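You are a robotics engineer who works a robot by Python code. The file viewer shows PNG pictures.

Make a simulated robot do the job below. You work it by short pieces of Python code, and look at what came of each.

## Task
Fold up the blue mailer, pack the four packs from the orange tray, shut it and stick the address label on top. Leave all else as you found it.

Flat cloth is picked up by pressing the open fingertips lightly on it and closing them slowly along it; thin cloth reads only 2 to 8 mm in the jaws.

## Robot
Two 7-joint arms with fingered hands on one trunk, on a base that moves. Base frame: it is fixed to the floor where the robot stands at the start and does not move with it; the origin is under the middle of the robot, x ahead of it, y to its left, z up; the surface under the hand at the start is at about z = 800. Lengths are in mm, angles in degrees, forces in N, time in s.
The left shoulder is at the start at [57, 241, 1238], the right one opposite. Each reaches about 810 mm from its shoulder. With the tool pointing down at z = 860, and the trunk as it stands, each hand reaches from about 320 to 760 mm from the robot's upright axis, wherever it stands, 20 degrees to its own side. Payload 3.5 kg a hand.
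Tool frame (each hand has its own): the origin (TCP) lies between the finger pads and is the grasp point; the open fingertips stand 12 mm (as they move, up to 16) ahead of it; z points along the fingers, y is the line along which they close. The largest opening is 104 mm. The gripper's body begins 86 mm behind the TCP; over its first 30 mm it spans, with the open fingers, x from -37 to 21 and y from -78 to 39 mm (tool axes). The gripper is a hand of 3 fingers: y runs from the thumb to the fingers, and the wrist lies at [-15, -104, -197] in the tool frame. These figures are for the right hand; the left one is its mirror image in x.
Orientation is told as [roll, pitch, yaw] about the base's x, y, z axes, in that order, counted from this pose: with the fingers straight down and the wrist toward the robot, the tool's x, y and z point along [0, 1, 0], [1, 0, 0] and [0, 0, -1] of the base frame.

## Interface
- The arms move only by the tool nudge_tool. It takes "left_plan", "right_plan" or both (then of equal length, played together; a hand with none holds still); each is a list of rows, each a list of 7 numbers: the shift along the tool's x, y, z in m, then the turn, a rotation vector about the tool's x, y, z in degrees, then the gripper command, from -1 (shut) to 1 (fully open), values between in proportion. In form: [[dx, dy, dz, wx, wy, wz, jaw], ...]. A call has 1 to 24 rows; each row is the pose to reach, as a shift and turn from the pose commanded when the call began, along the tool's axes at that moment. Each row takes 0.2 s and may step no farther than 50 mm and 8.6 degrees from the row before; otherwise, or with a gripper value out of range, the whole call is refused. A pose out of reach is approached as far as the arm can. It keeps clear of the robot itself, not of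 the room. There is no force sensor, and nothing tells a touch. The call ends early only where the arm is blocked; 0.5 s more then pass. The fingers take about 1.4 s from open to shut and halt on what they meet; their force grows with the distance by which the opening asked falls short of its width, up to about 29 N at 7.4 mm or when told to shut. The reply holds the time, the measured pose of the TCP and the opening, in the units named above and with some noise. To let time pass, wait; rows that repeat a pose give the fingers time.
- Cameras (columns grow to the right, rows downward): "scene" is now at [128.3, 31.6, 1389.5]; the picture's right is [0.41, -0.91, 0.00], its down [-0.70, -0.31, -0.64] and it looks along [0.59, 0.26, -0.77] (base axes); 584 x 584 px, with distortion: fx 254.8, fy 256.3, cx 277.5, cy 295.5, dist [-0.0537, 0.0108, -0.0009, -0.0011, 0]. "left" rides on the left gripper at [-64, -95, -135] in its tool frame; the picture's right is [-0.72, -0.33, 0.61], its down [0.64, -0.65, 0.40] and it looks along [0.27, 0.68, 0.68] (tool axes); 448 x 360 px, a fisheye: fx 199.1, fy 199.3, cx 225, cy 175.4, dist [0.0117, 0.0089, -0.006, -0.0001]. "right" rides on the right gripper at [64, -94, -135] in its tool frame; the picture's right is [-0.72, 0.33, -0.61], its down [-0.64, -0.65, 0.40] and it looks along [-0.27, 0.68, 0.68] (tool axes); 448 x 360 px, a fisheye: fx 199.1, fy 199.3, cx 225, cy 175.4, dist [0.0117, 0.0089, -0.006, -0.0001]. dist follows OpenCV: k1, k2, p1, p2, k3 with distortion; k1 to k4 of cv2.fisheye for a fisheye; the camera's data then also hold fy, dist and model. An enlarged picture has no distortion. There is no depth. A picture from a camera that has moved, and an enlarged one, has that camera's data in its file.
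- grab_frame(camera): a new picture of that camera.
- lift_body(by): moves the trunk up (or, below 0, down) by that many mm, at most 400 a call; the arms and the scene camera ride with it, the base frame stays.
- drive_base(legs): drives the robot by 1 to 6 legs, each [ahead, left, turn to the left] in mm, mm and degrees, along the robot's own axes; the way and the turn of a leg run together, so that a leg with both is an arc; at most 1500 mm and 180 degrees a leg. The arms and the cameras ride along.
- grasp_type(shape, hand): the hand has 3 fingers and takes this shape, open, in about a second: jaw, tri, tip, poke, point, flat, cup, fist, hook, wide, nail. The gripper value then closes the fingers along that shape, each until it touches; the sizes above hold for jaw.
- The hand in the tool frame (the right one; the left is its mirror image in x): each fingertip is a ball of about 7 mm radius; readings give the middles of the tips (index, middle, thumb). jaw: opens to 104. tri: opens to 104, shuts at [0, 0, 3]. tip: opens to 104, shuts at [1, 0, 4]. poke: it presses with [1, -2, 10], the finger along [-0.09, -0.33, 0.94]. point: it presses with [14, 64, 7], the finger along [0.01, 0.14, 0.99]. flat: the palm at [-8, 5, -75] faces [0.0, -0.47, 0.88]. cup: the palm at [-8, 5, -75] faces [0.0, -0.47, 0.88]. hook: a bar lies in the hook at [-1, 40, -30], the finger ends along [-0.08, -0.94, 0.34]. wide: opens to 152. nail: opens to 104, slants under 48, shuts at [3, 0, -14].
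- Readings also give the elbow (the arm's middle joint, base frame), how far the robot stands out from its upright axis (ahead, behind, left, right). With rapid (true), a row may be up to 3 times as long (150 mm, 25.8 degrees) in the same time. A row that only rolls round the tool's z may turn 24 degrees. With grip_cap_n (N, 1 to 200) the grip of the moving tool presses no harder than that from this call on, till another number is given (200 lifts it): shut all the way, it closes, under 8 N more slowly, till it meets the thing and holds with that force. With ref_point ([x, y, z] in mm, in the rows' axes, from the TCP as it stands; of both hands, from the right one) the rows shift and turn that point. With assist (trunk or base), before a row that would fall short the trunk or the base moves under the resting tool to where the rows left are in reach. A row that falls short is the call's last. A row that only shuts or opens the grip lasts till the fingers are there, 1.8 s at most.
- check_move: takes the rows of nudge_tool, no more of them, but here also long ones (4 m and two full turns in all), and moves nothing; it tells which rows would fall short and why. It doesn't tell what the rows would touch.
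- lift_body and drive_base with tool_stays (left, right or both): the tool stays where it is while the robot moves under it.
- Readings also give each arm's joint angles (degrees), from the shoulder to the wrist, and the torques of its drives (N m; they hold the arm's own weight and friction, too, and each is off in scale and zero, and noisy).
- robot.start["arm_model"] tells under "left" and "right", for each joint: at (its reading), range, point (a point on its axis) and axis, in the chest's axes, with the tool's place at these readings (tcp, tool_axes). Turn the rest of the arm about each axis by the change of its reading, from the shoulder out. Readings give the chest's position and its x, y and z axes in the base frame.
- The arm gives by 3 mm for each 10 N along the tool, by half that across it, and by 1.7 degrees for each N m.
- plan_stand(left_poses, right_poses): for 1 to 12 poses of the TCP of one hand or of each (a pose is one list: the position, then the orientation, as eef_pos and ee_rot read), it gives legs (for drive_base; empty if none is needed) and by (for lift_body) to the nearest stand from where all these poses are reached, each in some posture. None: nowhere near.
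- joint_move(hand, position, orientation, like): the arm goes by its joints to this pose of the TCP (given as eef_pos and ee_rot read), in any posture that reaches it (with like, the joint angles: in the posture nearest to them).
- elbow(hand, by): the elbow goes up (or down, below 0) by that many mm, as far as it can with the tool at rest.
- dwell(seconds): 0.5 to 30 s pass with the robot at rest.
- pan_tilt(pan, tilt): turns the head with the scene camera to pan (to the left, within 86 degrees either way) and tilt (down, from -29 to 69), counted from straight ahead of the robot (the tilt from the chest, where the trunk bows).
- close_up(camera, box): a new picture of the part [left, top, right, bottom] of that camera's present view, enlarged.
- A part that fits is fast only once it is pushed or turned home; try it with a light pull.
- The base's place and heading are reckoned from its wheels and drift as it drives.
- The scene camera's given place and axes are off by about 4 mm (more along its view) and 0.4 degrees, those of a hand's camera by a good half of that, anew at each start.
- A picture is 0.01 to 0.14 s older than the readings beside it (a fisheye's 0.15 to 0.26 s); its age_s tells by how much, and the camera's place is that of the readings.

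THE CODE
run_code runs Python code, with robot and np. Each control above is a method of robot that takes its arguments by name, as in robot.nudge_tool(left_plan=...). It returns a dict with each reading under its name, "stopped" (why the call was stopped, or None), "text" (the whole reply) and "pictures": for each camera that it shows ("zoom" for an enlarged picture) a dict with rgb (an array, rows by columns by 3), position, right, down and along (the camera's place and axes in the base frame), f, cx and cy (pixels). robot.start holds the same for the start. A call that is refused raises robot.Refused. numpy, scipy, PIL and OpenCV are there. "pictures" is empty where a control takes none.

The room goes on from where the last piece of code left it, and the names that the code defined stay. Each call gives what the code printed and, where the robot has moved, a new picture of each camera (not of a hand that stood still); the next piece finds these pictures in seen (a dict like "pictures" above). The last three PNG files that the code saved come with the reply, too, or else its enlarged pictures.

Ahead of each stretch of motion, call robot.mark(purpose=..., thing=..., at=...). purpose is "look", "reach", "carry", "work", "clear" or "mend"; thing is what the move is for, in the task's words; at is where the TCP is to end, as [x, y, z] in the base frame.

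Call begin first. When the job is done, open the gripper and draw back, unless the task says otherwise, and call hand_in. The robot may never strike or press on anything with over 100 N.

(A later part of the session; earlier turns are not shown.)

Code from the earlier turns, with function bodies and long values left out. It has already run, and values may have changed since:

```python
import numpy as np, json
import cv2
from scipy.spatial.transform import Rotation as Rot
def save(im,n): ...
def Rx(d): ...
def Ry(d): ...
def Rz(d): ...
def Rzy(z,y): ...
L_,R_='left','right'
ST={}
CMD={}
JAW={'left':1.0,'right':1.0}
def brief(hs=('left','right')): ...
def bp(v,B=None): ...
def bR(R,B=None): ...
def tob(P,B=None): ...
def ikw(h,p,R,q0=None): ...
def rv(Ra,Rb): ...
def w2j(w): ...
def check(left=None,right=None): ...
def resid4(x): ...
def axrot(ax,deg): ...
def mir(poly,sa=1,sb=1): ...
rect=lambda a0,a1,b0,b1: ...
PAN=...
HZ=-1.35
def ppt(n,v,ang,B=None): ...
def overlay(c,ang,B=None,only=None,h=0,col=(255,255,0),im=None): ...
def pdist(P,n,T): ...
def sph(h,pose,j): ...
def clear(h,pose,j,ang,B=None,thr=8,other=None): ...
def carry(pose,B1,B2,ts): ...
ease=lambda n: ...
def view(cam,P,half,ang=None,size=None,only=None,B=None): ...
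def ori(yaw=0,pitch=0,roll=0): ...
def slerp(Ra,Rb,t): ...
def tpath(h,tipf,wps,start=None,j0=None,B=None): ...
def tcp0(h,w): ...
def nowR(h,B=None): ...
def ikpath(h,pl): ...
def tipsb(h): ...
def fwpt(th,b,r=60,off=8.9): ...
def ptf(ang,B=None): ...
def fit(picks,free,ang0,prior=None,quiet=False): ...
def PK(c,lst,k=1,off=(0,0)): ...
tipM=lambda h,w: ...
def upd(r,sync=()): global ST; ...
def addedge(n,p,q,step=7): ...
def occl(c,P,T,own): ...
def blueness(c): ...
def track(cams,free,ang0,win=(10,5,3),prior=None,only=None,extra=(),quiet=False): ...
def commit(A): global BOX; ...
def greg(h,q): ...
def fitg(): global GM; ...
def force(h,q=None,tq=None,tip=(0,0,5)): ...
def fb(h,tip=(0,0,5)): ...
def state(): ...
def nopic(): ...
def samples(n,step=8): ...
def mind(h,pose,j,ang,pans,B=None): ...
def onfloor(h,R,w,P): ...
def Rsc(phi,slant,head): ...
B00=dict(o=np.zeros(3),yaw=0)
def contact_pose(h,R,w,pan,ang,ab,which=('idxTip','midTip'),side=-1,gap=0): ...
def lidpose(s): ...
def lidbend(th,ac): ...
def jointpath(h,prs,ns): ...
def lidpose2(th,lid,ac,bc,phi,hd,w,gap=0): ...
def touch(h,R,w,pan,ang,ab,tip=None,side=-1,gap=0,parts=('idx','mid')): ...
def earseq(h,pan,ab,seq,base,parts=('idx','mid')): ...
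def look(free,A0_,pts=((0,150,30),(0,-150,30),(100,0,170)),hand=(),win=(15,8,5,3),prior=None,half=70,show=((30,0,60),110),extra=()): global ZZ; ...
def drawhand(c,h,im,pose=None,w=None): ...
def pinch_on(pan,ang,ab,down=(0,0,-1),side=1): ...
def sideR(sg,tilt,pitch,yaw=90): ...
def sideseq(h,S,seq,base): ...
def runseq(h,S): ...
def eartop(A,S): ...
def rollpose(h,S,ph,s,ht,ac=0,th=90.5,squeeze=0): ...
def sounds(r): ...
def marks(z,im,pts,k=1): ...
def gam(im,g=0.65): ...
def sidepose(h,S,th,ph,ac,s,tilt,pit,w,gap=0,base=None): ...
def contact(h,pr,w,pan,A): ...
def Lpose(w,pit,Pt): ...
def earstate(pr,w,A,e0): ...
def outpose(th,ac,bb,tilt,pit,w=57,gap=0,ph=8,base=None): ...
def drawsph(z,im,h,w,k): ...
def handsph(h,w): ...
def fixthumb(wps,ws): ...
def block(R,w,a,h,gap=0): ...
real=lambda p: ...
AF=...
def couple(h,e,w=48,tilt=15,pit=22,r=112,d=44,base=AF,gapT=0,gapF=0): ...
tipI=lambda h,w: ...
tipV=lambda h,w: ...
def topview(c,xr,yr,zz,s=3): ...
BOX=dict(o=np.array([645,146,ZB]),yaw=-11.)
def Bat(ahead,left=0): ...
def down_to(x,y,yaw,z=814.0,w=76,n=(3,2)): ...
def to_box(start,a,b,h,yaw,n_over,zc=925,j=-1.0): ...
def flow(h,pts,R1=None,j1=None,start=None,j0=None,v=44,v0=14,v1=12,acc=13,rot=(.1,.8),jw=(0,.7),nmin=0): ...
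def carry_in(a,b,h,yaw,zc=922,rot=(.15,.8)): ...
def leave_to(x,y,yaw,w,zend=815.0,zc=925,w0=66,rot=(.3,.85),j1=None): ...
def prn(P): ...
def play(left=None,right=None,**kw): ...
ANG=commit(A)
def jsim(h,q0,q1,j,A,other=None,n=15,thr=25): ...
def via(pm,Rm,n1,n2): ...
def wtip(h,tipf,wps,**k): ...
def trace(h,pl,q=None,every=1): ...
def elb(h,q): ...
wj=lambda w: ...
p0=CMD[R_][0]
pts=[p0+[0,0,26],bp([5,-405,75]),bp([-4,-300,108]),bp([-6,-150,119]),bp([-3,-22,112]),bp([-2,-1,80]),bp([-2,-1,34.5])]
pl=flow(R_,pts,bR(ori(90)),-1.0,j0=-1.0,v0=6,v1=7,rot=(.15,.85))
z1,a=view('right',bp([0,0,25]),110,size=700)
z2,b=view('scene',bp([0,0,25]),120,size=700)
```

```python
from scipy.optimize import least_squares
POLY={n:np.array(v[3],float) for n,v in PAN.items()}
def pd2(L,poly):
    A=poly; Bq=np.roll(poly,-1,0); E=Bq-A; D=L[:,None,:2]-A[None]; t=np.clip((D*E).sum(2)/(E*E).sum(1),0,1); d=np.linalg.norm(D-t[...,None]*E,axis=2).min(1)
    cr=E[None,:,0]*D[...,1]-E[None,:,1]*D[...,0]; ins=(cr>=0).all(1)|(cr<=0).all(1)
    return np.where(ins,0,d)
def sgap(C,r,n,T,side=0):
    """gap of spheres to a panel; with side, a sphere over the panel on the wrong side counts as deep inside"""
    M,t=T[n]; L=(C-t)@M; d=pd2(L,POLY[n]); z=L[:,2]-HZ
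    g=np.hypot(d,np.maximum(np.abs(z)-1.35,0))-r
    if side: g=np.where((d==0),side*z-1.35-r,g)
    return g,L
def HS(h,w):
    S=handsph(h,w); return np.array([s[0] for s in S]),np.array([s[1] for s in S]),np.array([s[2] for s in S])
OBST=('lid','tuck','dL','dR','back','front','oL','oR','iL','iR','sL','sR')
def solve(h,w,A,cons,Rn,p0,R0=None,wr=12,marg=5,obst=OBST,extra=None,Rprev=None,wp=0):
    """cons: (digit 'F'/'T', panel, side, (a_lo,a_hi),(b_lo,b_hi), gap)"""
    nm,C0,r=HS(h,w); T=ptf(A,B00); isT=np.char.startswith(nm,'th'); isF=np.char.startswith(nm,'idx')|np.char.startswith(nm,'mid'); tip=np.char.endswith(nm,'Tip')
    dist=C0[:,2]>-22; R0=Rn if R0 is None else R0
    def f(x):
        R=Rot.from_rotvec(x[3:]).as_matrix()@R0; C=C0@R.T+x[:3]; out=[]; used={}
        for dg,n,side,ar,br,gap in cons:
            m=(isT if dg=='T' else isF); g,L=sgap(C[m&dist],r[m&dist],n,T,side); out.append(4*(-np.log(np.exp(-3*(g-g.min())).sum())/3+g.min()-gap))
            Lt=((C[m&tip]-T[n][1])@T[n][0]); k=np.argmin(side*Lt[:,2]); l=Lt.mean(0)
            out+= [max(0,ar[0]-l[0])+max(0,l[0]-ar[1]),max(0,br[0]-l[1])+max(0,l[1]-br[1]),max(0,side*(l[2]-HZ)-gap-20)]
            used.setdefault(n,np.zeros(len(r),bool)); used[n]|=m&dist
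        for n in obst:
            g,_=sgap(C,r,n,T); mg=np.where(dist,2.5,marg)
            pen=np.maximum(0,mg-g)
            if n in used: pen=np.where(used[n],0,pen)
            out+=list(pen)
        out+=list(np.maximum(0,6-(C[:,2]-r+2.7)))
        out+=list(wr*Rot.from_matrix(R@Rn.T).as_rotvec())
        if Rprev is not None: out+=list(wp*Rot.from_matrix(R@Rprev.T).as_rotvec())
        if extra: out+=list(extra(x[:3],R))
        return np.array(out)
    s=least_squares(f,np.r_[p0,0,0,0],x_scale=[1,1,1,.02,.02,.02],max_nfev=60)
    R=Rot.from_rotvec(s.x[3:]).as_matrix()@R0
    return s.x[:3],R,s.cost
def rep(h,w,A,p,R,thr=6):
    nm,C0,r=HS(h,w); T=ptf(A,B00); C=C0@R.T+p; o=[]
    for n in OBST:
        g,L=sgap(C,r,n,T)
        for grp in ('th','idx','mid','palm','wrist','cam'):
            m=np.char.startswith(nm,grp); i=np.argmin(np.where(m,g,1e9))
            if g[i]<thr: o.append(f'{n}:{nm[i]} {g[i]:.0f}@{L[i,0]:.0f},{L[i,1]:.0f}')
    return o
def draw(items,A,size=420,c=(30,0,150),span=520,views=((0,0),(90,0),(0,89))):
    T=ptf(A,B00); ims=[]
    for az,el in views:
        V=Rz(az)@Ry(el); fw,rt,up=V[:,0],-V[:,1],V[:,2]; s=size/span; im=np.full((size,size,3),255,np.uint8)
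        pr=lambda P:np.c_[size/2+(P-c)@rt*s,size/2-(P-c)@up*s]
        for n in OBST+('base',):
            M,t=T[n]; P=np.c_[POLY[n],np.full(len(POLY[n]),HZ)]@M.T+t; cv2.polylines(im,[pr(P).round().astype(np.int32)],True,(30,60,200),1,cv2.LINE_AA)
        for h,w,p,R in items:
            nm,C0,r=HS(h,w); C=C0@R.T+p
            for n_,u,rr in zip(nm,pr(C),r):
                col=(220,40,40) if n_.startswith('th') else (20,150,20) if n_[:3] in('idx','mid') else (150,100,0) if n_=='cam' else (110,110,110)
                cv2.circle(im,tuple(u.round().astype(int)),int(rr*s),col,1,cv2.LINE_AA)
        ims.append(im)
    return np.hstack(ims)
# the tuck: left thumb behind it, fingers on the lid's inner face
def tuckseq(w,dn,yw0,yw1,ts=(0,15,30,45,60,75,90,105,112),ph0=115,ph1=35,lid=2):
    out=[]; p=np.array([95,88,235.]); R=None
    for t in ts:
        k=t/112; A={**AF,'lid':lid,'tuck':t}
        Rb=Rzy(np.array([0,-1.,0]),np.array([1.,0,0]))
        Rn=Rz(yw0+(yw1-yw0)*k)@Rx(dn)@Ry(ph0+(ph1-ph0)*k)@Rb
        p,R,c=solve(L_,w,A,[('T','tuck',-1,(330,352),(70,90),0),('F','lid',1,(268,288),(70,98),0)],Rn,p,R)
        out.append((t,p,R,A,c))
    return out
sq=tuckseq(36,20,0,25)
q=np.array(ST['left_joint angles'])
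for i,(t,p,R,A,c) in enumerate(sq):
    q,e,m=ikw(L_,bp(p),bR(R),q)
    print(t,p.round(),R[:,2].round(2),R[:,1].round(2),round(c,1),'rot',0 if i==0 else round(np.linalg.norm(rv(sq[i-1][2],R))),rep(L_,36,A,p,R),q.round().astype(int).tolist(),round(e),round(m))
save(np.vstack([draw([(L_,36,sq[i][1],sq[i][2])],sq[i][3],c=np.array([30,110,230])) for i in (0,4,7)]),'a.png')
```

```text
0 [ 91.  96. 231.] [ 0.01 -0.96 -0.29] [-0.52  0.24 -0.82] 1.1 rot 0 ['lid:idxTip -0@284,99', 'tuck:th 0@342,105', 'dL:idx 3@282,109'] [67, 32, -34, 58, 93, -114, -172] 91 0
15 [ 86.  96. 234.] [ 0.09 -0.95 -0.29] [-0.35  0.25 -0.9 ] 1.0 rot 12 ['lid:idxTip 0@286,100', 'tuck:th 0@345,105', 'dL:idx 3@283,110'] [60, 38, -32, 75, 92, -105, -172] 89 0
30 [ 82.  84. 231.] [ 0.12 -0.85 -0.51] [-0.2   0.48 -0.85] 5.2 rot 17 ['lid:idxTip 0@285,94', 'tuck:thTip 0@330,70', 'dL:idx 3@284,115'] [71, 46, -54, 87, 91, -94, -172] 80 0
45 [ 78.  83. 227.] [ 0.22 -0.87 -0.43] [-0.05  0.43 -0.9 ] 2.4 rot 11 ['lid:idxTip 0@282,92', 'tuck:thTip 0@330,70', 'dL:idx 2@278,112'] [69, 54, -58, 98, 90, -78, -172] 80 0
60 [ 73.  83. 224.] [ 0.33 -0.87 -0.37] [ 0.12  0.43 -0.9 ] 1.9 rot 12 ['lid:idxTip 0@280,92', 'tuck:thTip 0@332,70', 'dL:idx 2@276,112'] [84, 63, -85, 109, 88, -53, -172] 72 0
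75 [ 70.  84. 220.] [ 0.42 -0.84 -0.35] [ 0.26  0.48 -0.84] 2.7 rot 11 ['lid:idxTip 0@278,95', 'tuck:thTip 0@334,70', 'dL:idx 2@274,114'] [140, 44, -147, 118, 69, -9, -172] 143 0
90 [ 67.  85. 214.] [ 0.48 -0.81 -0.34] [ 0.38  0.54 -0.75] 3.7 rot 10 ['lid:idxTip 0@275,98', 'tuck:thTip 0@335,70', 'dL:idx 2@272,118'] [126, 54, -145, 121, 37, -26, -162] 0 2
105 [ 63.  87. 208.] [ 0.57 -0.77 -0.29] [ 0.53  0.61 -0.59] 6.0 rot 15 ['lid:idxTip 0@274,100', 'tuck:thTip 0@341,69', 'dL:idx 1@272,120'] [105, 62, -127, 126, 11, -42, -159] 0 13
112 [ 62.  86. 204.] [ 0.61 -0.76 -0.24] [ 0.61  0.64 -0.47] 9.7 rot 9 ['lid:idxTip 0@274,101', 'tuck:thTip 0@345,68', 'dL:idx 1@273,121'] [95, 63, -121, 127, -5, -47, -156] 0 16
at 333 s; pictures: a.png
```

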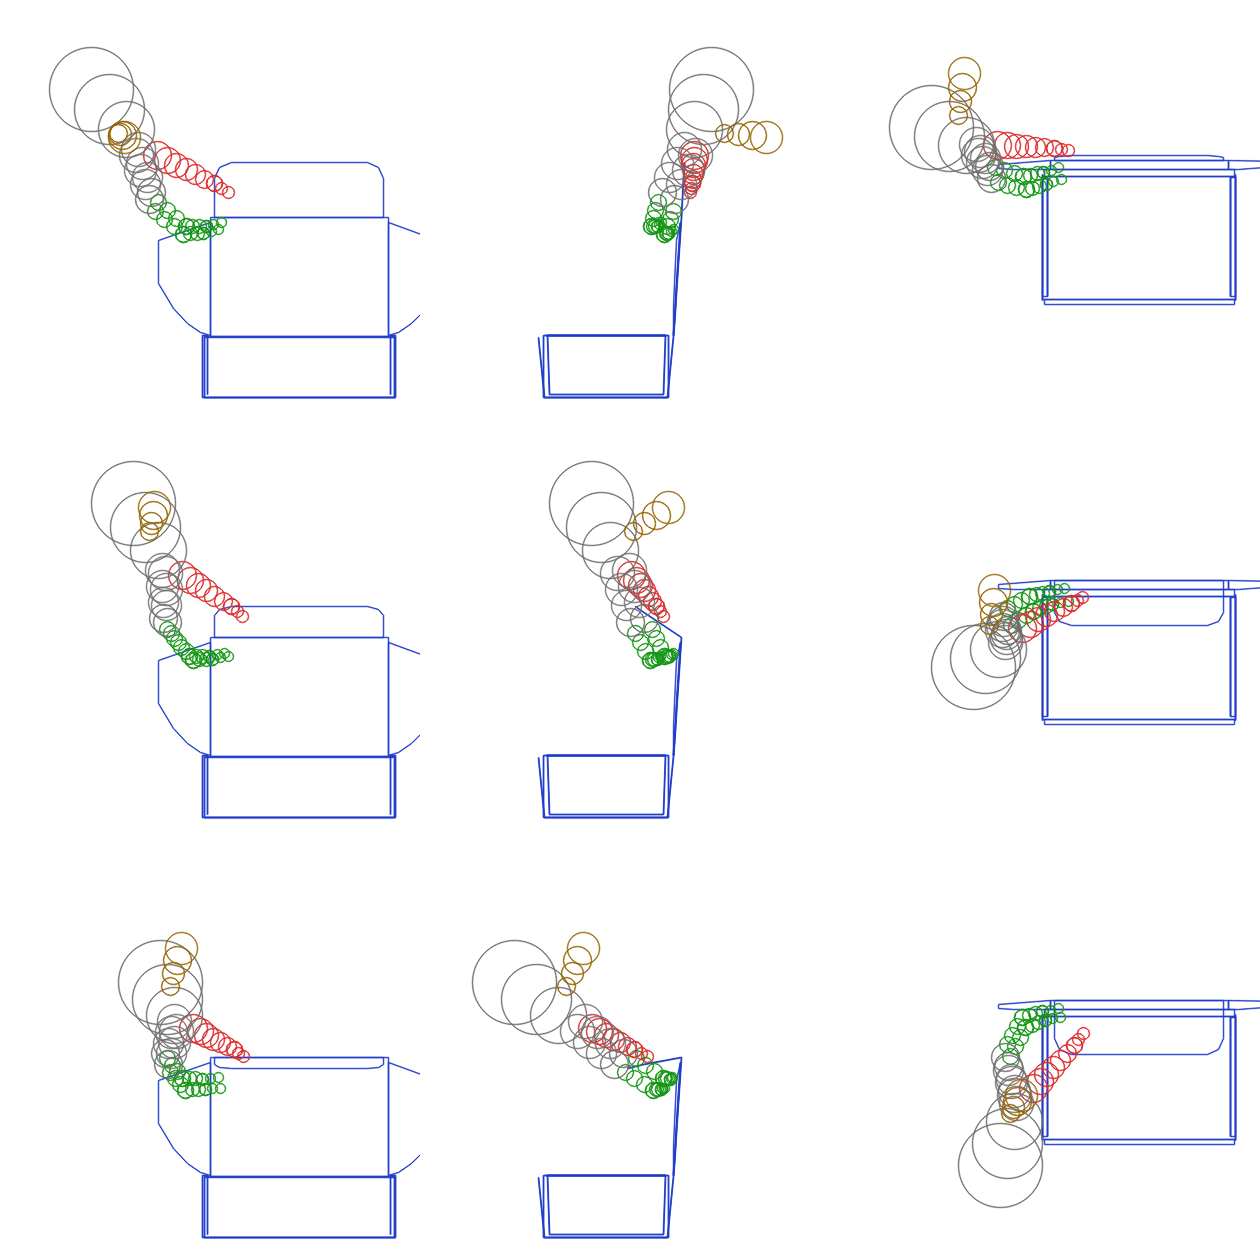

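```python
def tuckseq(w,pit0,pit1,ph0,ph1,yw0=0,yw1=0,ts=(0,15,30,45,60,75,90,105,112),lid=2,base=AF,sr=(335,354),ur=(268,288),wr=12):
    out=[]; p=np.array([90,95,235.]); R=None
    for t in ts:
        k=t/112; A={**base,'lid':lid,'tuck':t}
        Rn=Rz(yw0+(yw1-yw0)*k)@Ry(ph0+(ph1-ph0)*k)@ori(-90,pit0+(pit1-pit0)*k)
        p,R,c=solve(L_,w,A,[('F','tuck',-1,sr,(55,88),0),('T','lid',1,ur,(70,100),0)],Rn,p,R,wr=wr)
        out.append((t,p,R,A,c))
    return out
def showsq(h,w,sq,q=None):
    q=np.array(ST[h+'_joint angles']) if q is None else q
    for i,(t,p,R,A,c) in enumerate(sq):
        q,e,m=ikw(h,bp(p),bR(R),q)
        print(t,p.round(),R[:,2].round(2),R[:,1].round(2),round(c,1),'rot',round(np.linalg.norm(rv(CMD[h][1],bR(R)))) if i==0 else round(np.linalg.norm(rv(sq[i-1][2],R))),rep(h,w,A,p,R),q.round().astype(int).tolist(),round(e),round(m))
    return q
sq=tuckseq(36,50,50,25,-55,0,20)
showsq(L_,36,sq)
save(np.vstack([draw([(L_,36,sq[i][1],sq[i][2])],sq[i][3],c=np.array([30,110,230])) for i in (0,4,7)]),'a.png')
```

```text
0 [ 96.  95. 235.] [ 0.1  -0.92 -0.37] [ 0.49 -0.28  0.82] 24.2 rot 55 ['lid:thTip 0@291,100', 'tuck:thTip 4@291,100', 'tuck:idxTip -0@336,83', 'dL:th 2@292,111'] [37, 19, 8, 64, 112, -82, -58] 0 33
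15 [ 91.  93. 237.] [ 0.15 -0.9  -0.4 ] [ 0.31 -0.34  0.89] 18.2 rot 12 ['lid:thTip 0@291,100', 'tuck:thTip 4@293,100', 'tuck:idxTip -0@336,80', 'dL:th 2@292,111'] [39, 18, 8, 62, 113, -86, -69] 0 29
30 [ 86.  91. 237.] [ 0.23 -0.88 -0.41] [ 0.12 -0.4   0.91] 12.6 rot 13 ['lid:thTip 0@290,100', 'tuck:thTip 4@296,100', 'tuck:idxTip -0@337,77', 'dL:th 2@291,111'] [38, 19, 7, 63, 114, -88, -81] 0 27
45 [ 80.  76. 236.] [ 0.29 -0.86 -0.42] [-0.08 -0.46  0.89] 7.9 rot 12 ['lid:thTip 0@290,86', 'tuck:th 3@304,107', 'tuck:idxTip -0@338,60', 'dL:th 2@293,107'] [39, 20, 4, 65, 116, -90, -92] 0 25
60 [ 76.  75. 233.] [ 0.34 -0.84 -0.42] [-0.26 -0.51  0.82] 5.1 rot 12 ['lid:thTip 0@289,87', 'tuck:th 2@308,107', 'tuck:idxTip -0@339,59', 'dL:th 2@292,108'] [39, 21, 1, 65, 117, -92, -103] 0 23
75 [ 72.  80. 230.] [ 0.42 -0.8  -0.44] [-0.4  -0.59  0.7 ] 4.3 rot 13 ['lid:thTip 0@288,93', 'tuck:th 3@312,113', 'tuck:idxTip -0@339,61', 'dL:th 3@293,114'] [38, 24, -2, 69, 116, -91, -112] 0 24
90 [ 69.  84. 224.] [ 0.54 -0.75 -0.4 ] [-0.51 -0.66  0.55] 4.7 rot 13 ['lid:thTip 0@287,100', 'tuck:th 2@313,110', 'tuck:idxTip -0@340,65', 'dL:th 3@289,110'] [35, 25, 0, 75, 114, -90, -122] 0 25
105 [ 67.  80. 217.] [ 0.62 -0.71 -0.32] [-0.56 -0.7   0.45] 4.6 rot 10 ['lid:thTip 0@282,97', 'tuck:th 2@317,106', 'tuck:idxTip -0@340,60', 'dL:th 4@284,107'] [31, 24, 2, 80, 111, -87, -131] 0 28
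112 [ 66.  79. 213.] [ 0.66 -0.69 -0.29] [-0.57 -0.72  0.4 ] 4.0 rot 4 ['lid:thTip 0@280,97', 'tuck:th 3@323,115', 'tuck:idxTip -0@341,58', 'dL:th 5@281,107'] [29, 23, 4, 82, 110, -86, -134] 0 29
at 333 s; pictures: a.png
```

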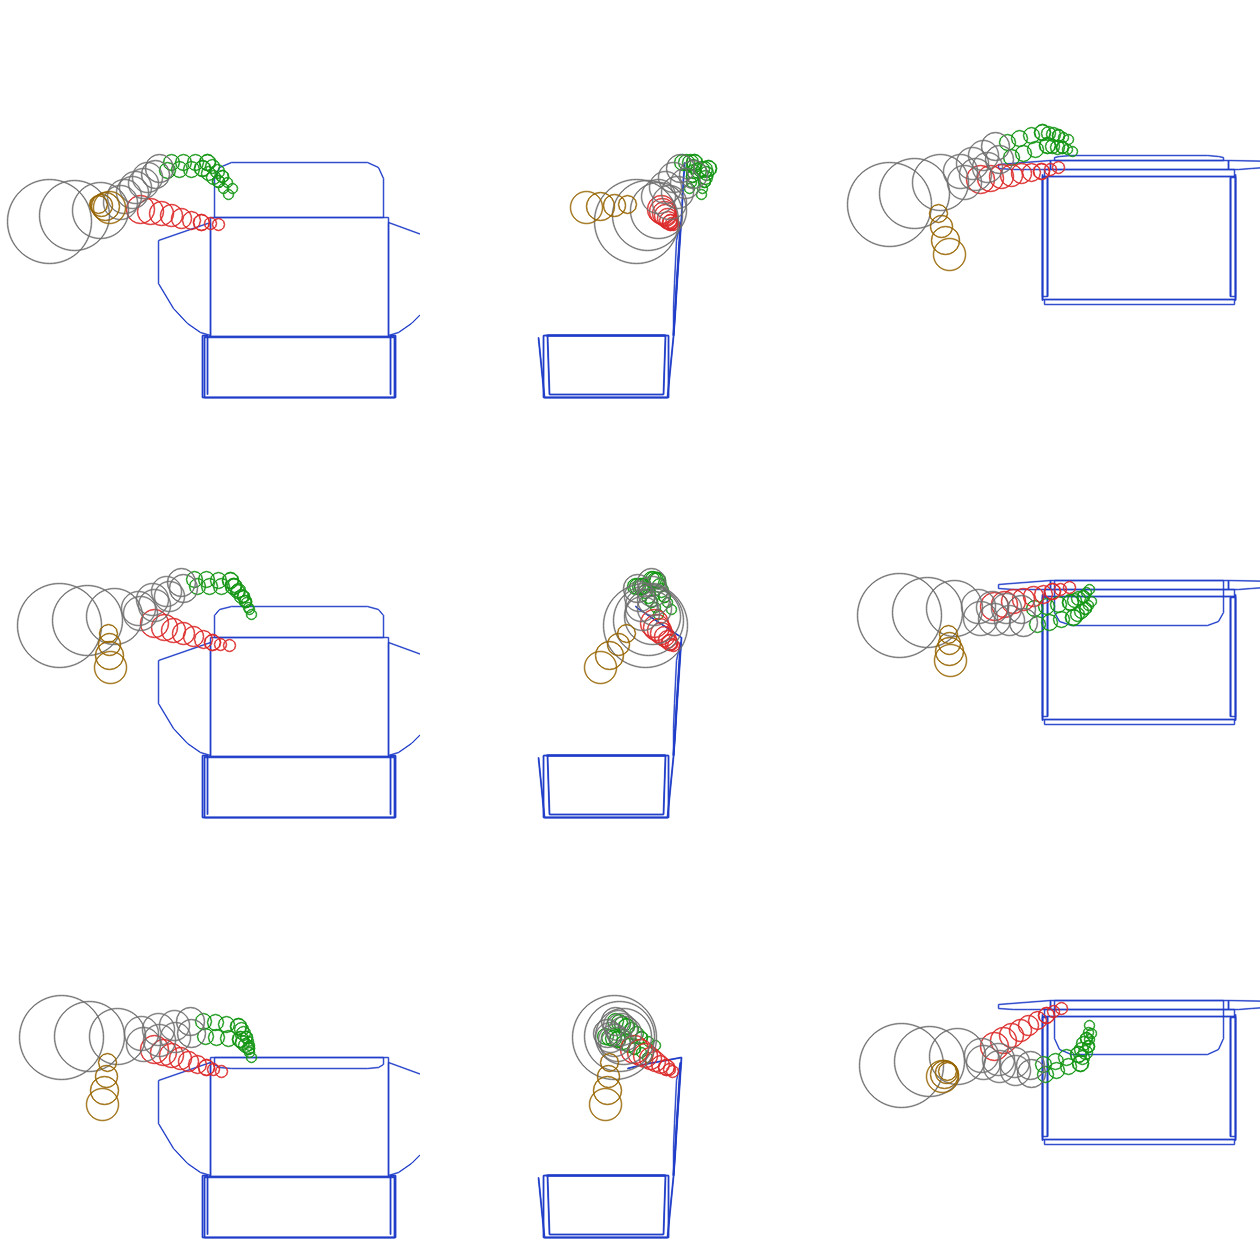

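```python
def flappinch(h,A,r,d,dl,m):
    sg=1 if h==L_ else -1; pan='dL' if h==L_ else 'dR'; M,t=ptf(A,B00)[pan]
    P=M@np.array([151.5+r,sg*(109.8+d),HZ])+t; y=M[:,2]; z=-(np.cos(np.radians(dl))*sg*M[:,1]+np.sin(np.radians(dl))*M[:,0])
    k=np.radians(m); y2=np.cos(k)*y+np.sin(k)*z; z2=np.cos(k)*z-np.sin(k)*y
    R=Rzy(z2,y2); return P-R@np.array([0,0,3.]),R
def flapseq(h,r,d,dl0,dl1,dl2,m0=22,m1=-32,tk=45,th=58):
    out=[]
    for e in (0,25,50,75,100):
        k=e/100; A={**AF,'tuck':tk,'dL':e,'dR':e}; out.append((e,*flappinch(h,A,r,d,dl0+(dl1-dl0)*k,m0+(m1-m0)*k),A,0))
    for l in (20,40,th):
        A={**AF,'tuck':tk,'dL':98,'dR':98,'lid':l}; out.append((f'lid{l}',*flappinch(h,A,r,d,dl1+(dl2-dl1)*l/th,m1),A,0))
    return out
qL=np.array([29, 23, 4, 82, 110, -86, -134.])
for dl in ((30,30,75),(45,45,85)):
    print(dl)
    for h,q0 in ((L_,qL),(R_,np.array([29, 23, 4, 82, -110, 86, 134.])),(R_,np.array([60,20,-60,70,100,-70,-100.]))):
        fs=flapseq(h,103,47,*dl); showsq(h,3,fs,q0); print()
fs=flapseq(L_,103,47,30,30,75); fr=flapseq(R_,103,47,30,30,75)
save(np.vstack([draw([(L_,3,fs[i][1],fs[i][2]),(R_,3,fr[i][1],fr[i][2])],fs[i][3],c=np.array([0,0,180]),span=760) for i in (0,4,7)]),'a.png')
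```

```text
, 97, -66, -116] 0 40
lid20 [ 10. 105. 163.] [ 0.79 -0.44 -0.42] [-0.34 -0.89  0.3 ] 0 rot 6 ['dL:thTip -0@252,154', 'dL:idxTip -1@253,164', 'dL:midTip -1@265,152'] [6, 26, 10, 106, 100, -71, -127] 0 38
lid40 [-16. 105. 133.] [ 0.82 -0.47 -0.34] [-0.37 -0.88  0.3 ] 0 rot 5 ['dL:thTip -0@251,155', 'dL:idxTip -1@255,164', 'dL:midTip -1@263,149'] [0, 19, 15, 104, 102, -76, -139] 0 33
lid58 [-29. 105. 100.] [ 0.83 -0.49 -0.27] [-0.42 -0.86  0.3 ] 0 rot 5 ['dL:thTip -0@250,156', 'dL:idxTip -1@257,164', 'dL:midTip -1@261,147'] [-1, 15, 17, 97, 104, -81, -152] 0 20

0 [  92. -159.  178.] [ 0.33  0.8  -0.5 ] [-0.94  0.32 -0.1 ] 0 rot 93 ['dR:thTip -0@257,-161', 'dR:idxTip -1@247,-157', 'dR:midTip -1@262,-148'] [70, 23, -62, 54, -57, 84, 17] 0 31
25 [  72. -155.  180.] [ 0.45  0.71 -0.54] [-0.85  0.53  0.01] 0 rot 15 ['dR:thTip 0@256,-159', 'dR:idxTip -0@248,-158', 'dR:midTip -0@263,-150'] [66, 33, -66, 76, -54, 65, 34] 0 50
50 [  56. -142.  181.] [ 0.55  0.62 -0.55] [-0.69  0.71  0.11] 0 rot 15 ['dR:thTip 1@255,-157', 'dR:idxTip 0@249,-160', 'dR:midTip 0@264,-152'] [61, 39, -66, 91, -59, 47, 51] 0 53
75 [  46. -124.  182.] [ 0.66  0.52 -0.54] [-0.49  0.84  0.21] 0 rot 15 ['dR:thTip 0@253,-155', 'dR:idxTip -0@250,-162', 'dR:midTip -0@265,-153'] [59, 42, -71, 103, -72, 25, 72] 0 41
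100 [  45. -103.  182.] [ 0.77  0.39 -0.5 ] [-0.28  0.91  0.29] 0 rot 15 ['dR:thTip -0@252,-153', 'dR:idxTip -1@251,-163', 'dR:midTip -1@266,-155'] [30, 25, -40, 111, -118, 36, 100] 0 33
lid20 [  10. -105.  163.] [ 0.79  0.44 -0.42] [-0.34  0.89  0.3 ] 0 rot 6 ['dR:thTip -0@252,-154', 'dR:idxTip -1@253,-164', 'dR:midTip -1@265,-152'] [21, 27, -38, 114, -112, 31, 84] 0 30
lid40 [ -16. -105.  133.] [ 0.82  0.47 -0.34] [-0.37  0.88  0.3 ] 0 rot 5 ['dR:thTip -0@251,-155', 'dR:idxTip -1@255,-164', 'dR:midTip -1@263,-149'] [19, 32, -46, 112, -96, 17, 64] 0 32
lid58 [ -29. -105.  100.] [ 0.83  0.49 -0.27] [-0.42  0.86  0.3 ] 0 rot 5 ['dR:thTip -0@250,-156', 'dR:idxTip -1@257,-164', 'dR:midTip -1@261,-147'] [13, 30, -44, 106, -67, 20, 26] 0 38

0 [  92. -159.  178.] [ 0.33  0.8  -0.5 ] [-0.94  0.32 -0.1 ] 0 rot 93 ['dR:thTip -0@257,-161', 'dR:idxTip -1@247,-157', 'dR:midTip -1@262,-148'] [62, 17, -40, 54, 105, -93, -159] 0 13
25 [  72. -155.  180.] [ 0.45  0.71 -0.54] [-0.85  0.53  0.01] 0 rot 15 ['dR:thTip 0@256,-159', 'dR:idxTip -0@248,-158', 'dR:midTip -0@263,-150'] [52, 23, -36, 75, 102, -81, -138] 0 34
50 [  56. -142.  181.] [ 0.55  0.62 -0.55] [-0.69  0.71  0.11] 0 rot 15 ['dR:thTip 1@255,-157', 'dR:idxTip 0@249,-160', 'dR:midTip 0@264,-152'] [43, 25, -34, 91, 96, -68, -120] 0 47
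75 [  46. -124.  182.] [ 0.66  0.52 -0.54] [-0.49  0.84  0.21] 0 rot 15 ['dR:thTip 0@253,-155', 'dR:idxTip -0@250,-162', 'dR:midTip -0@265,-153'] [36, 27, -36, 103, 85, -51, -103] 0 41
100 [  45. -103.  182.] [ 0.77  0.39 -0.5 ] [-0.28  0.91  0.29] 0 rot 15 ['dR:thTip -0@252,-153', 'dR:idxTip -1@251,-163', 'dR:midTip -1@266,-155'] [32, 28, -43, 111, 61, -34, -78] 0 33
lid20 [  10. -105.  163.] [ 0.79  0.44 -0.42] [-0.34  0.89  0.3 ] 0 rot 6 ['dR:thTip -0@252,-154', 'dR:idxTip -1@253,-164', 'dR:midTip -1@265,-152'] [31, 35, -52, 114, 65, -19, -83] 0 30
lid40 [ -16. -105.  133.] [ 0.82  0.47 -0.34] [-0.37  0.88  0.3 ] 0 rot 5 ['dR:thTip -0@251,-155', 'dR:idxTip -1@255,-164', 'dR:midTip -1@263,-149'] [36, 41, -69, 112, 61, 0, -83] 0 32
lid58 [ -29. -105.  100.] [ 0.83  0.49 -0.27] [-0.42  0.86  0.3 ] 0 rot 5 ['dR:thTip -0@250,-156', 'dR:idxTip -1@257,-164', 'dR:midTip -1@261,-147'] [38, 41, -79, 106, 47, 13, -73] 0 38

(45, 45, 85)
0 [ 92. 159. 178.] [ 0.31 -0.66 -0.69] [-0.95 -0.26 -0.17] 0 rot 91 ['dL:thTip -0@258,160', 'dL:idxTip -1@248,158', 'dL:midTip -1@260,146'] [75, 32, -51, 37, 104, -111, -172] 8 0
25 [ 73. 154. 180.] [ 0.36 -0.57 -0.74] [-0.86 -0.51 -0.02] 0 rot 18 ['dL:thTip 0@256,158', 'dL:idxTip -0@249,160', 'dL:midTip -0@261,148'] [67, 41, -48, 56, 113, -102, -151] 0 13
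50 [ 56. 142. 182.] [ 0.41 -0.52 -0.75] [-0.68 -0.72  0.13] 0 rot 18 ['dL:thTip 1@255,157', 'dL:idxTip 0@250,161', 'dL:midTip 0@262,149'] [53, 45, -34, 72, 114, -92, -130] 0 23
75 [ 47. 123. 183.] [ 0.5  -0.48 -0.72] [-0.44 -0.86  0.27] 0 rot 18 ['dL:thTip 0@253,155', 'dL:idxTip -0@252,163', 'dL:midTip -0@264,151'] [36, 43, -17, 87, 109, -81, -113] 0 34
100 [ 45. 103. 182.] [ 0.62 -0.42 -0.66] [-0.18 -0.9   0.39] 0 rot 18 ['dL:thTip -0@252,154', 'dL:idxTip -1@253,164', 'dL:midTip -1@265,152'] [20, 37, -4, 100, 100, -67, -100] 0 44
lid20 [ 11. 105. 163.] [ 0.67 -0.46 -0.57] [-0.26 -0.88  0.4 ] 0 rot 7 ['dL:thTip -0@251,155', 'dL:idxTip -1@255,164', 'dL:midTip -1@264,150'] [10, 31, 5, 104, 101, -71, -112] 0 40
lid40 [-15. 105. 133.] [ 0.73 -0.49 -0.48] [-0.32 -0.86  0.39] 0 rot 7 ['dL:thTip -0@251,156', 'dL:idxTip -1@257,164', 'dL:midTip -1@262,148'] [2, 25, 11, 104, 103, -74, -126] 0 40
lid58 [-29. 105. 100.] [ 0.76 -0.51 -0.4 ] [-0.37 -0.85  0.38] 0 rot 6 ['tuck:mid 1@348,114', 'dL:thTip -0@250,156', 'dL:idxTip -1@258,163', 'dL:midTip -1@260,146'] [0, 20, 14, 98, 104, -79, -140] 0 32

0 [  92. -159.  178.] [ 0.31  0.66 -0.69] [-0.95  0.26 -0.17] 0 rot 89 ['dR:thTip -0@258,-160', 'dR:idxTip -1@248,-158', 'dR:midTip -1@260,-146'] [78, 21, -72, 56, -61, 84, 26] 0 31
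25 [  73. -154.  180.] [ 0.36  0.57 -0.74] [-0.86  0.51 -0.02] 0 rot 18 ['dR:thTip 0@256,-158', 'dR:idxTip -0@249,-160', 'dR:midTip -0@261,-148'] [77, 29, -76, 71, -57, 70, 47] 0 45
50 [  56. -142.  182.] [ 0.41  0.52 -0.75] [-0.68  0.72  0.13] 0 rot 18 ['dR:thTip 1@255,-157', 'dR:idxTip 0@250,-161', 'dR:midTip 0@262,-149'] [72, 35, -73, 85, -60, 55, 66] 0 58
75 [  47. -123.  183.] [ 0.5   0.48 -0.72] [-0.44  0.86  0.27] 0 rot 18 ['dR:thTip 0@253,-155', 'dR:idxTip -0@252,-163', 'dR:midTip -0@264,-151'] [67, 39, -74, 98, -69, 35, 86] 0 46
100 [  45. -103.  182.] [ 0.62  0.42 -0.66] [-0.18  0.9   0.39] 0 rot 18 ['dR:thTip -0@252,-154', 'dR:idxTip -1@253,-164', 'dR:midTip -1@265,-152'] [41, 31, -49, 108, -111, 35, 117] 0 36
lid20 [  11. -105.  163.] [ 0.67  0.46 -0.57] [-0.26  0.88  0.4 ] 0 rot 7 ['dR:thTip -0@251,-155', 'dR:idxTip -1@255,-164', 'dR:midTip -1@264,-150'] [28, 30, -42, 112, -110, 34, 102] 0 32
lid40 [ -15. -105.  133.] [ 0.73  0.49 -0.48] [-0.32  0.86  0.39] 0 rot 7 ['dR:thTip -0@251,-156', 'dR:idxTip -1@257,-164', 'dR:midTip -1@262,-148'] [22, 33, -45, 112, -101, 23, 83] 0 32
lid58 [ -29. -105.  100.] [ 0.76  0.51 -0.4 ] [-0.37  0.85  0.38] 0 rot 6 ['tuck:mid 1@348,-114', 'dR:thTip -0@250,-156', 'dR:idxTip -1@258,-163', 'dR:midTip -1@260,-146'] [19, 34, -49, 107, -73, 18, 47] 0 37

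0 [  92. -159.  178.] [ 0.31  0.66 -0.69] [-0.95  0.26 -0.17] 0 rot 89 ['dR:thTip -0@258,-160', 'dR:idxTip -1@248,-158', 'dR:midTip -1@260,-146'] [71, 18, -55, 56, 105, -92, -151] 0 21
25 [  73. -154.  180.] [ 0.36  0.57 -0.74] [-0.86  0.51 -0.02] 0 rot 18 ['dR:thTip 0@256,-158', 'dR:idxTip -0@249,-160', 'dR:midTip -0@261,-148'] [65, 23, -52, 71, 104, -83, -128] 0 32
50 [  56. -142.  182.] [ 0.41  0.52 -0.75] [-0.68  0.72  0.13] 0 rot 18 ['dR:thTip 1@255,-157', 'dR:idxTip 0@250,-161', 'dR:midTip 0@262,-149'] [56, 26, -46, 85, 99, -72, -107] 0 43
75 [  47. -123.  183.] [ 0.5   0.48 -0.72] [-0.44  0.86  0.27] 0 rot 18 ['dR:thTip 0@253,-155', 'dR:idxTip -0@252,-163', 'dR:midTip -0@264,-151'] [46, 28, -43, 98, 90, -56, -88] 0 46
100 [  45. -103.  182.] [ 0.62  0.42 -0.66] [-0.18  0.9   0.39] 0 rot 18 ['dR:thTip -0@252,-154', 'dR:idxTip -1@253,-164', 'dR:midTip -1@265,-152'] [39, 29, -45, 108, 68, -38, -65] 0 36
lid20 [  11. -105.  163.] [ 0.67  0.46 -0.57] [-0.26  0.88  0.4 ] 0 rot 7 ['dR:thTip -0@251,-155', 'dR:idxTip -1@255,-164', 'dR:midTip -1@264,-150'] [33, 34, -49, 112, 71, -28, -74] 0 32
lid40 [ -15. -105.  133.] [ 0.73  0.49 -0.48] [-0.32  0.86  0.39] 0 rot 7 ['dR:thTip -0@251,-156', 'dR:idxTip -1@257,-164', 'dR:midTip -1@262,-148'] [32, 39, -59, 112, 79, -12, -90] 0 32
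lid58 [ -29. -105.  100.] [ 0.76  0.51 -0.4 ] [-0.37  0.85  0.38] 0 rot 6 ['tuck:mid 1@348,-114', 'dR:thTip -0@250,-156', 'dR:idxTip -1@258,-163', 'dR:midTip -1@260,-146'] [8, 23, -33, 107, 92, -32, -128] 0 37
at 333 s; pictures: a.png
```

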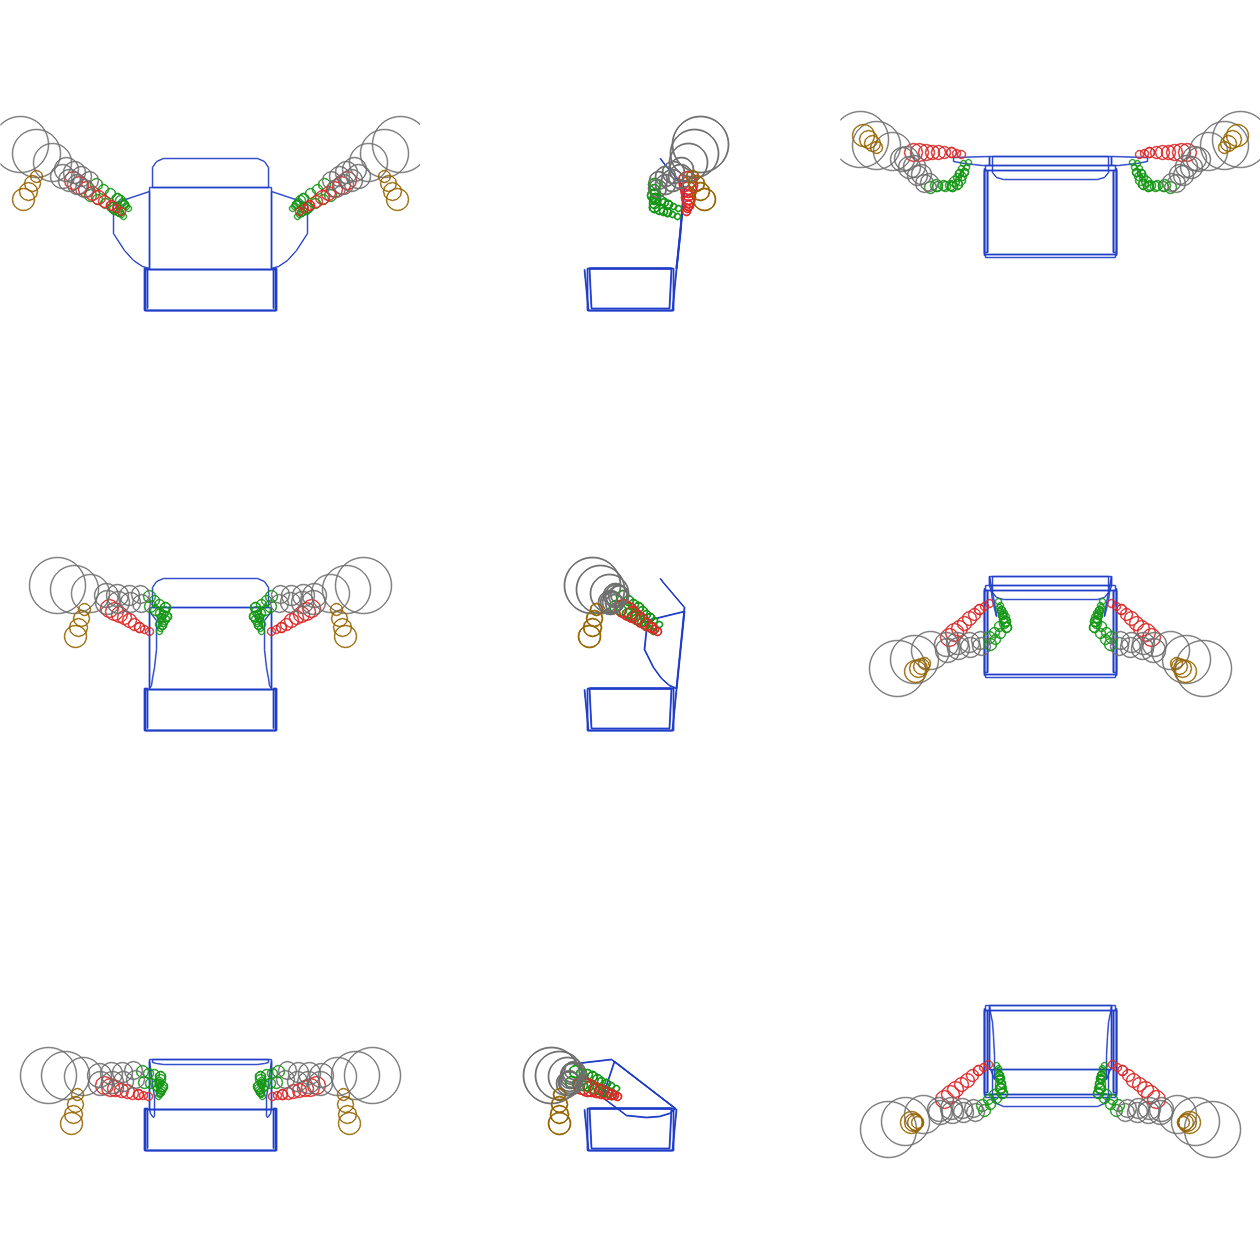

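```python
def flapseq(h,r=103,d=44,dl0=30,dl1=30,dl2=78,tk=42,th=58,es=(12,28,50,75,100),ms=(22,22,8,-10,-28)):
    out=[]
    for e,m in zip(es,ms):
        k=e/100; A={**AF,'tuck':tk,'dL':e,'dR':e}; out.append((e,*flappinch(h,A,r,d,dl0+(dl1-dl0)*k,m),A,0))
    for l in (20,40,th):
        A={**AF,'tuck':tk,'dL':98,'dR':98,'lid':l}; out.append((f'lid{l}',*flappinch(h,A,r,d,dl1+(dl2-dl1)*l/th,ms[-1]),A,0))
    return out
for da,db in ((0,0),(0,-60),(0,-110),(-25,-90),(20,-100)):
    B=dict(o=BOX['o']+Rz(BOX['yaw'])@np.array([da,db,0.]),yaw=BOX['yaw']); print('shift',da,db)
    for h in (L_,R_):
        q=np.array([60,20,-40,60,100,-85,-140.]); o=[]
        for i,(t,p,R,A,c) in enumerate(flapseq(h)):
            q,e,m=ikw(h,bp(p,B),bR(R,B),q)
            if i in(0,4,7): o.append((q.round().astype(int).tolist(),round(e)))
        print('  ',h,o)
```

```text
shift 0 0
   left [([56, 39, -30, 55, 110, -102, -166], 0), ([13, 34, 0, 107, 93, -61, -112], 0), ([-3, 16, 16, 102, 101, -76, -146], 0)]
   right [([53, 23, -38, 75, 100, -80, -143], 0), ([36, 29, -48, 112, 49, -33, -63], 0), ([29, 39, -66, 109, 41, 2, -69], 0)]
shift 0 -60
   left [([53, 35, -30, 65, 108, -96, -158], 0), ([17, 35, -12, 112, 87, -50, -103], 0), ([-5, 15, 7, 107, 97, -66, -144], 0)]
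   right [([52, 28, -34, 75, 103, -85, -147], 0), ([30, 36, -39, 115, 65, -34, -77], 0), ([-2, 21, -18, 111, 92, -40, -138], 0)]
shift 0 -110
   left [([52, 32, -31, 70, 106, -91, -153], 0), ([23, 38, -26, 114, 79, -40, -93], 0), ([-5, 16, -4, 109, 94, -56, -142], 0)]
   right [([51, 32, -31, 72, 106, -90, -152], 0), ([22, 38, -27, 115, 78, -39, -91], 0), ([-5, 16, -4, 110, 94, -54, -142], 0)]
shift -25 -90
   left [([47, 36, -28, 77, 108, -91, -151], 0), ([16, 40, -20, 119, 81, -41, -95], 0), ([-10, 15, 2, 113, 96, -60, -143], 0)]
   right [([46, 34, -30, 82, 105, -86, -146], 0), ([22, 41, -32, 120, 69, -34, -82], 0), ([-9, 18, -9, 115, 93, -48, -141], 0)]
shift 20 -100
   left [([57, 30, -33, 61, 106, -93, -157], 0), ([25, 35, -24, 109, 82, -44, -98], 0), ([-1, 15, -2, 105, 95, -58, -142], 0)]
   right [([55, 29, -33, 65, 105, -90, -154], 0), ([27, 36, -29, 110, 78, -39, -92], 0), ([-1, 16, -7, 107, 94, -52, -141], 0)]
at 333 s; pictures: none, as the robot has not moved
```

```python
p0,Ra=CMD[R_]
pl=[(p0,Ra,w2j(63))]+flow(R_,[bp([-3,-2,70]),bp([-10,-25,98]),bp([-28,-90,106]),bp([-35,-116.5,98])],bR(ori(90)),w2j(40),start=(p0,Ra),j0=w2j(63),v0=10,v1=10,jw=(.45,1))
for p,R,j in pl: print(np.round(tob(p)),clear(R_,(p,R),j,ANG,thr=12,other=(*CMD[L_],JAW[L_])))
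robot.mark(purpose='reach',thing='blue mailer, right wall (to steady it)',at=list(np.round(bp([-35,-116.5,58]))))
r=play(right=pl); brief((R_,))
r=robot.drive_base(legs=[[0,100,0]],tool_stays='right'); print(r['text']); upd(r,(L_,R_))
```

```text
[-2. -1. 34.] []
[-2. -1. 44.] []
[-3. -2. 65.] []
[ -8. -17.  94.] []
[-19. -55. 104.] []
[-27. -88. 106.] []
[ -33. -108.  102.] []
[ -35. -117.   98.] []
right pos [593.5  30.9 900.9] rot [0.0, 0.0, 84.4] w 44.2 err [ 1.8 -1.3  0.2] [ 0.  -0.  -0.1] q [83, 29, -98, 98, 92, -43, -26]
t 335.7 stopped None
t: 338.2
left_eef_pos: [634.4, 339.4, 1060.9]
left_ee_rot: [0.0, -20.0, -89.5]
left_grip_width: 46.6
left_shape: jaw
left_fingertips: [[-5.9, 30.9, 4.1], [11.5, 30.5, 3.6], [-0.1, -32.5, 3.2]]
left_joint angles: [56.9, 61.6, -44.0, 104.7, 119.8, -67.2, -54.0]
left_joint torques: [9.19, 5.01, 6.07, 1.23, 0.66, 0.42, 0.06]
left_elbow: [417.0, 654.7, 1151.7]
right_eef_pos: [592.5, 33.9, 901.0]
right_ee_rot: [0.0, 0.1, 84.4]
right_grip_width: 40.2
right_shape: jaw
right_fingertips: [[5.6, 26.5, 4.2], [-10.4, 26.8, 4.4], [0.6, -27.8, 3.5]]
right_joint angles: [81.2, 44.9, -96.6, 103.3, 99.5, -45.2, -40.9]
right_joint torques: [12.63, 1.15, 4.69, 0.77, 0.46, 0.27, 0.0]
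right_elbow: [422.3, -276.8, 1172.9]
trunk travel left (down, up): [-331.0, 423.0]
robot x, y, heading: [180.6, 178.1, -5.1]
stands out: [491.0, 240.0, 572.0, 499.0]
chest position: [218.9, 175.6, 1236.4]
chest axes: [[0.9906, -0.0889, -0.1036], [0.0893, 0.996, -0.0003], [0.1033, -0.0089, 0.9946]]
head pan, tilt: [0.1, 52.1]
at 338 s; pictures: scene, right, left
```

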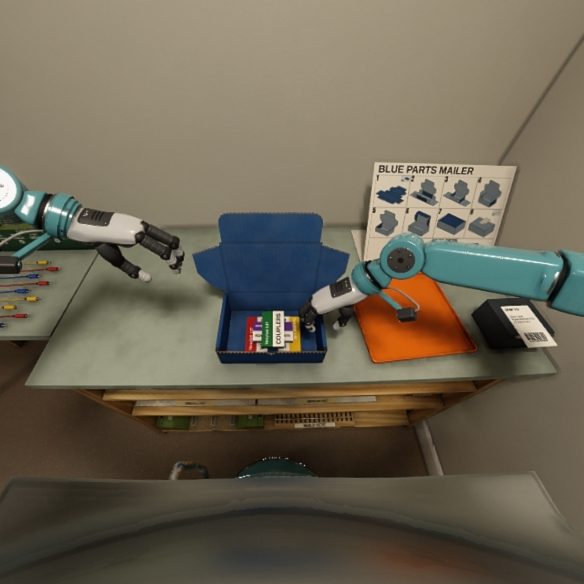

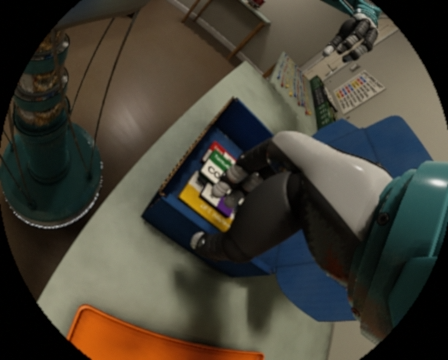

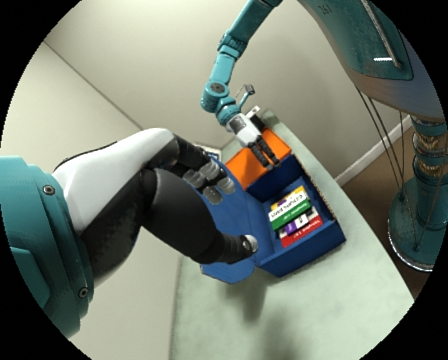

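```python
A=look(('da','db','dyaw','lid','dL','dR','tuck','back'),dict(ANG),pts=((0,120,60),(0,-120,60),(95,0,220)),hand=(('left',(60,60,130),150),),show=((30,0,130),190),half=110)
print(A)
```

```text
{'da': '-0.7±0.2', 'db': '2.1±0.1', 'dyaw': '0.2±0.1', 'lid': '-1.0±0.8', 'dL': '-0.3±0.8', 'dR': '-1.2±0.8', 'tuck': '-0.4±0.6', 'back': '85.3±0.6'} [(132, 0.29), (127, 0.28), (112, 0.25)]
{'front': 84.5, 'back': np.float64(85.28335684185352), 'lid': np.float64(-1.0147874572568347), 'tuck': np.float64(-0.4124170188603517), 'dL': np.float64(-0.34959759067000473), 'oL': 90, 'sL': 90, 'iL': 90, 'eFL': 90, 'eBL': 90, 'eFR': 91, 'eBR': 91, 'dR': np.float64(-1.2151872868113096), 'oR': 90, 'sR': 90, 'iR': 90, 'da': np.float64(-0.6859861014472649), 'db': np.float64(2.1216649014703775), 'dyaw': np.float64(0.19281457620591602)}
at 338 s; pictures: a.png
```

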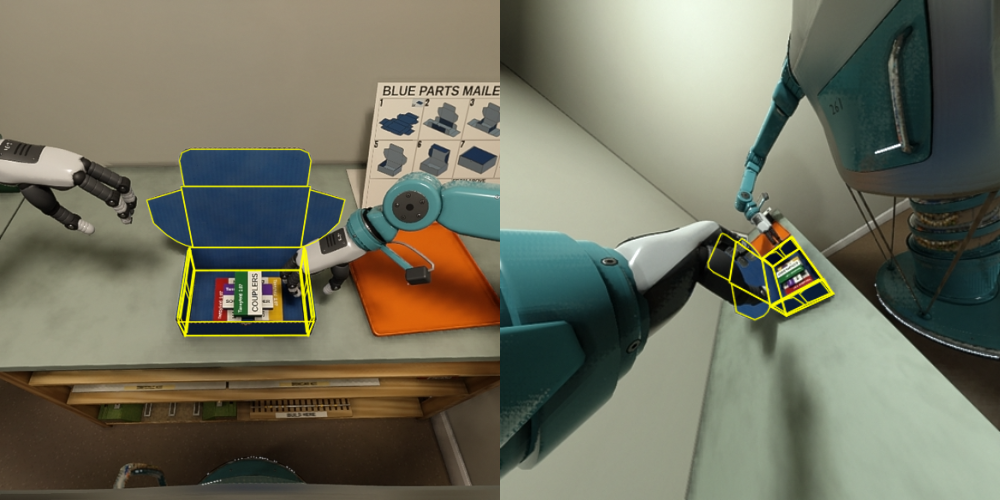

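```python
ANG=commit(A); ANG.update(back=84.7,lid=-0.4,dL=0,dR=-1,tuck=0); ANG={k:float(v) for k,v in ANG.items()}
WT=46
def tuckpose(t,gap=0,lid=1.5,p=None,R=None,w=WT):
    k=t/112; A={**ANG,'lid':lid,'tuck':t}
    Rn=Rz(8+16*k)@Ry(20+(-58-20)*k)@ori(-90,62-4*k)
    p,R,c=solve(L_,w,A,[('F','tuck',-1,(338,353),(50,84),gap),('T','lid',1,(262,286),(70,95),gap)],Rn,np.array([90,90,235.]) if p is None else p,R,wr=14,marg=7,
               extra=lambda p,R:[.15*((p+R@np.array([0,-8-w/2,2]))[1]-90)])
    return (t,p,R,A,c)
sq=[tuckpose(0,6,-0.4)]
for t in (0,14,28,42,56,70,84,98,112,120): sq.append(tuckpose(t,0,1.5,sq[-1][1],sq[-1][2]))
showsq(L_,WT,sq)
save(np.vstack([draw([(L_,WT,sq[i][1],sq[i][2])],sq[i][3],c=np.array([30,110,230])) for i in (0,5,9)]),'a.png')
```

```text
BOX [637.2 147.  802.7] -5.26 edge a -130.2
0 [102.  86. 235.] [ 0.07 -0.94 -0.32] [ 0.63 -0.21  0.75] 17.7 rot 62 ['lid:thTip 6@288,90', 'tuck:idxTip 6@340,74'] [32, 11, -2, 77, 107, -63, -45] 0 34
0 [ 97.  92. 237.] [ 0.21 -0.94 -0.28] [ 0.45 -0.16  0.88] 14.8 rot 14 ['lid:thTip 0@287,95', 'tuck:idx 0@362,103', 'dL:th 3@287,115'] [29, 7, 4, 78, 109, -66, -61] 0 30
14 [ 91.  92. 239.] [ 0.27 -0.93 -0.25] [ 0.27 -0.17  0.95] 13.1 rot 12 ['lid:thTip 0@287,96', 'tuck:idx 0@364,103', 'dL:th 3@287,105'] [30, 5, 6, 75, 112, -71, -74] 0 28
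28 [ 86.  82. 238.] [ 0.2  -0.84 -0.5 ] [ 0.11 -0.49  0.86] 4.8 rot 21 ['lid:thTip 0@288,95', 'tuck:th 5@297,105', 'tuck:idxTip 0@340,63', 'dL:th 2@293,115'] [37, 14, -5, 76, 107, -75, -75] 0 37
42 [ 81.  79. 236.] [ 0.31 -0.83 -0.47] [-0.06 -0.51  0.86] 0.7 rot 12 ['lid:thTip 0@286,93', 'tuck:idxTip 0@341,59', 'dL:th 3@292,112'] [35, 13, -4, 79, 108, -75, -87] 0 36
56 [ 76.  75. 234.] [ 0.39 -0.81 -0.44] [-0.22 -0.55  0.81] 0.7 rot 11 ['lid:thTip 0@285,90', 'tuck:th 6@307,109', 'tuck:idxTip 0@342,54', 'dL:th 4@290,109'] [34, 13, -5, 81, 108, -75, -97] 0 36
70 [ 71.  73. 229.] [ 0.48 -0.78 -0.4 ] [-0.34 -0.59  0.73] 1.3 rot 11 ['lid:thTip 0@283,90', 'tuck:idxTip 0@342,52', 'dL:th 5@288,109'] [31, 14, -5, 84, 108, -75, -107] 0 37
84 [ 68.  72. 223.] [ 0.56 -0.75 -0.35] [-0.44 -0.63  0.64] 1.6 rot 10 ['lid:thTip 0@280,90', 'tuck:idxTip 0@342,49'] [29, 13, -4, 87, 106, -74, -116] 0 36
98 [ 66.  72. 216.] [ 0.64 -0.71 -0.29] [-0.5  -0.67  0.55] 1.5 rot 9 ['lid:thTip 0@276,92', 'tuck:idxTip -0@343,48'] [26, 13, -4, 89, 104, -73, -124] 0 36
112 [ 65.  74. 209.] [ 0.71 -0.66 -0.24] [-0.52 -0.73  0.45] 1.2 rot 8 ['lid:thTip 0@272,95', 'tuck:idxTip -0@344,48'] [23, 13, -3, 93, 102, -71, -131] 0 36
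120 [ 65.  74. 203.] [ 0.75 -0.63 -0.2 ] [-0.51 -0.74  0.43] 1.4 rot 4 ['lid:thTip 0@267,95', 'tuck:idxTip -0@345,48'] [21, 11, -2, 94, 101, -69, -136] 0 34
at 338 s; pictures: a.png
```

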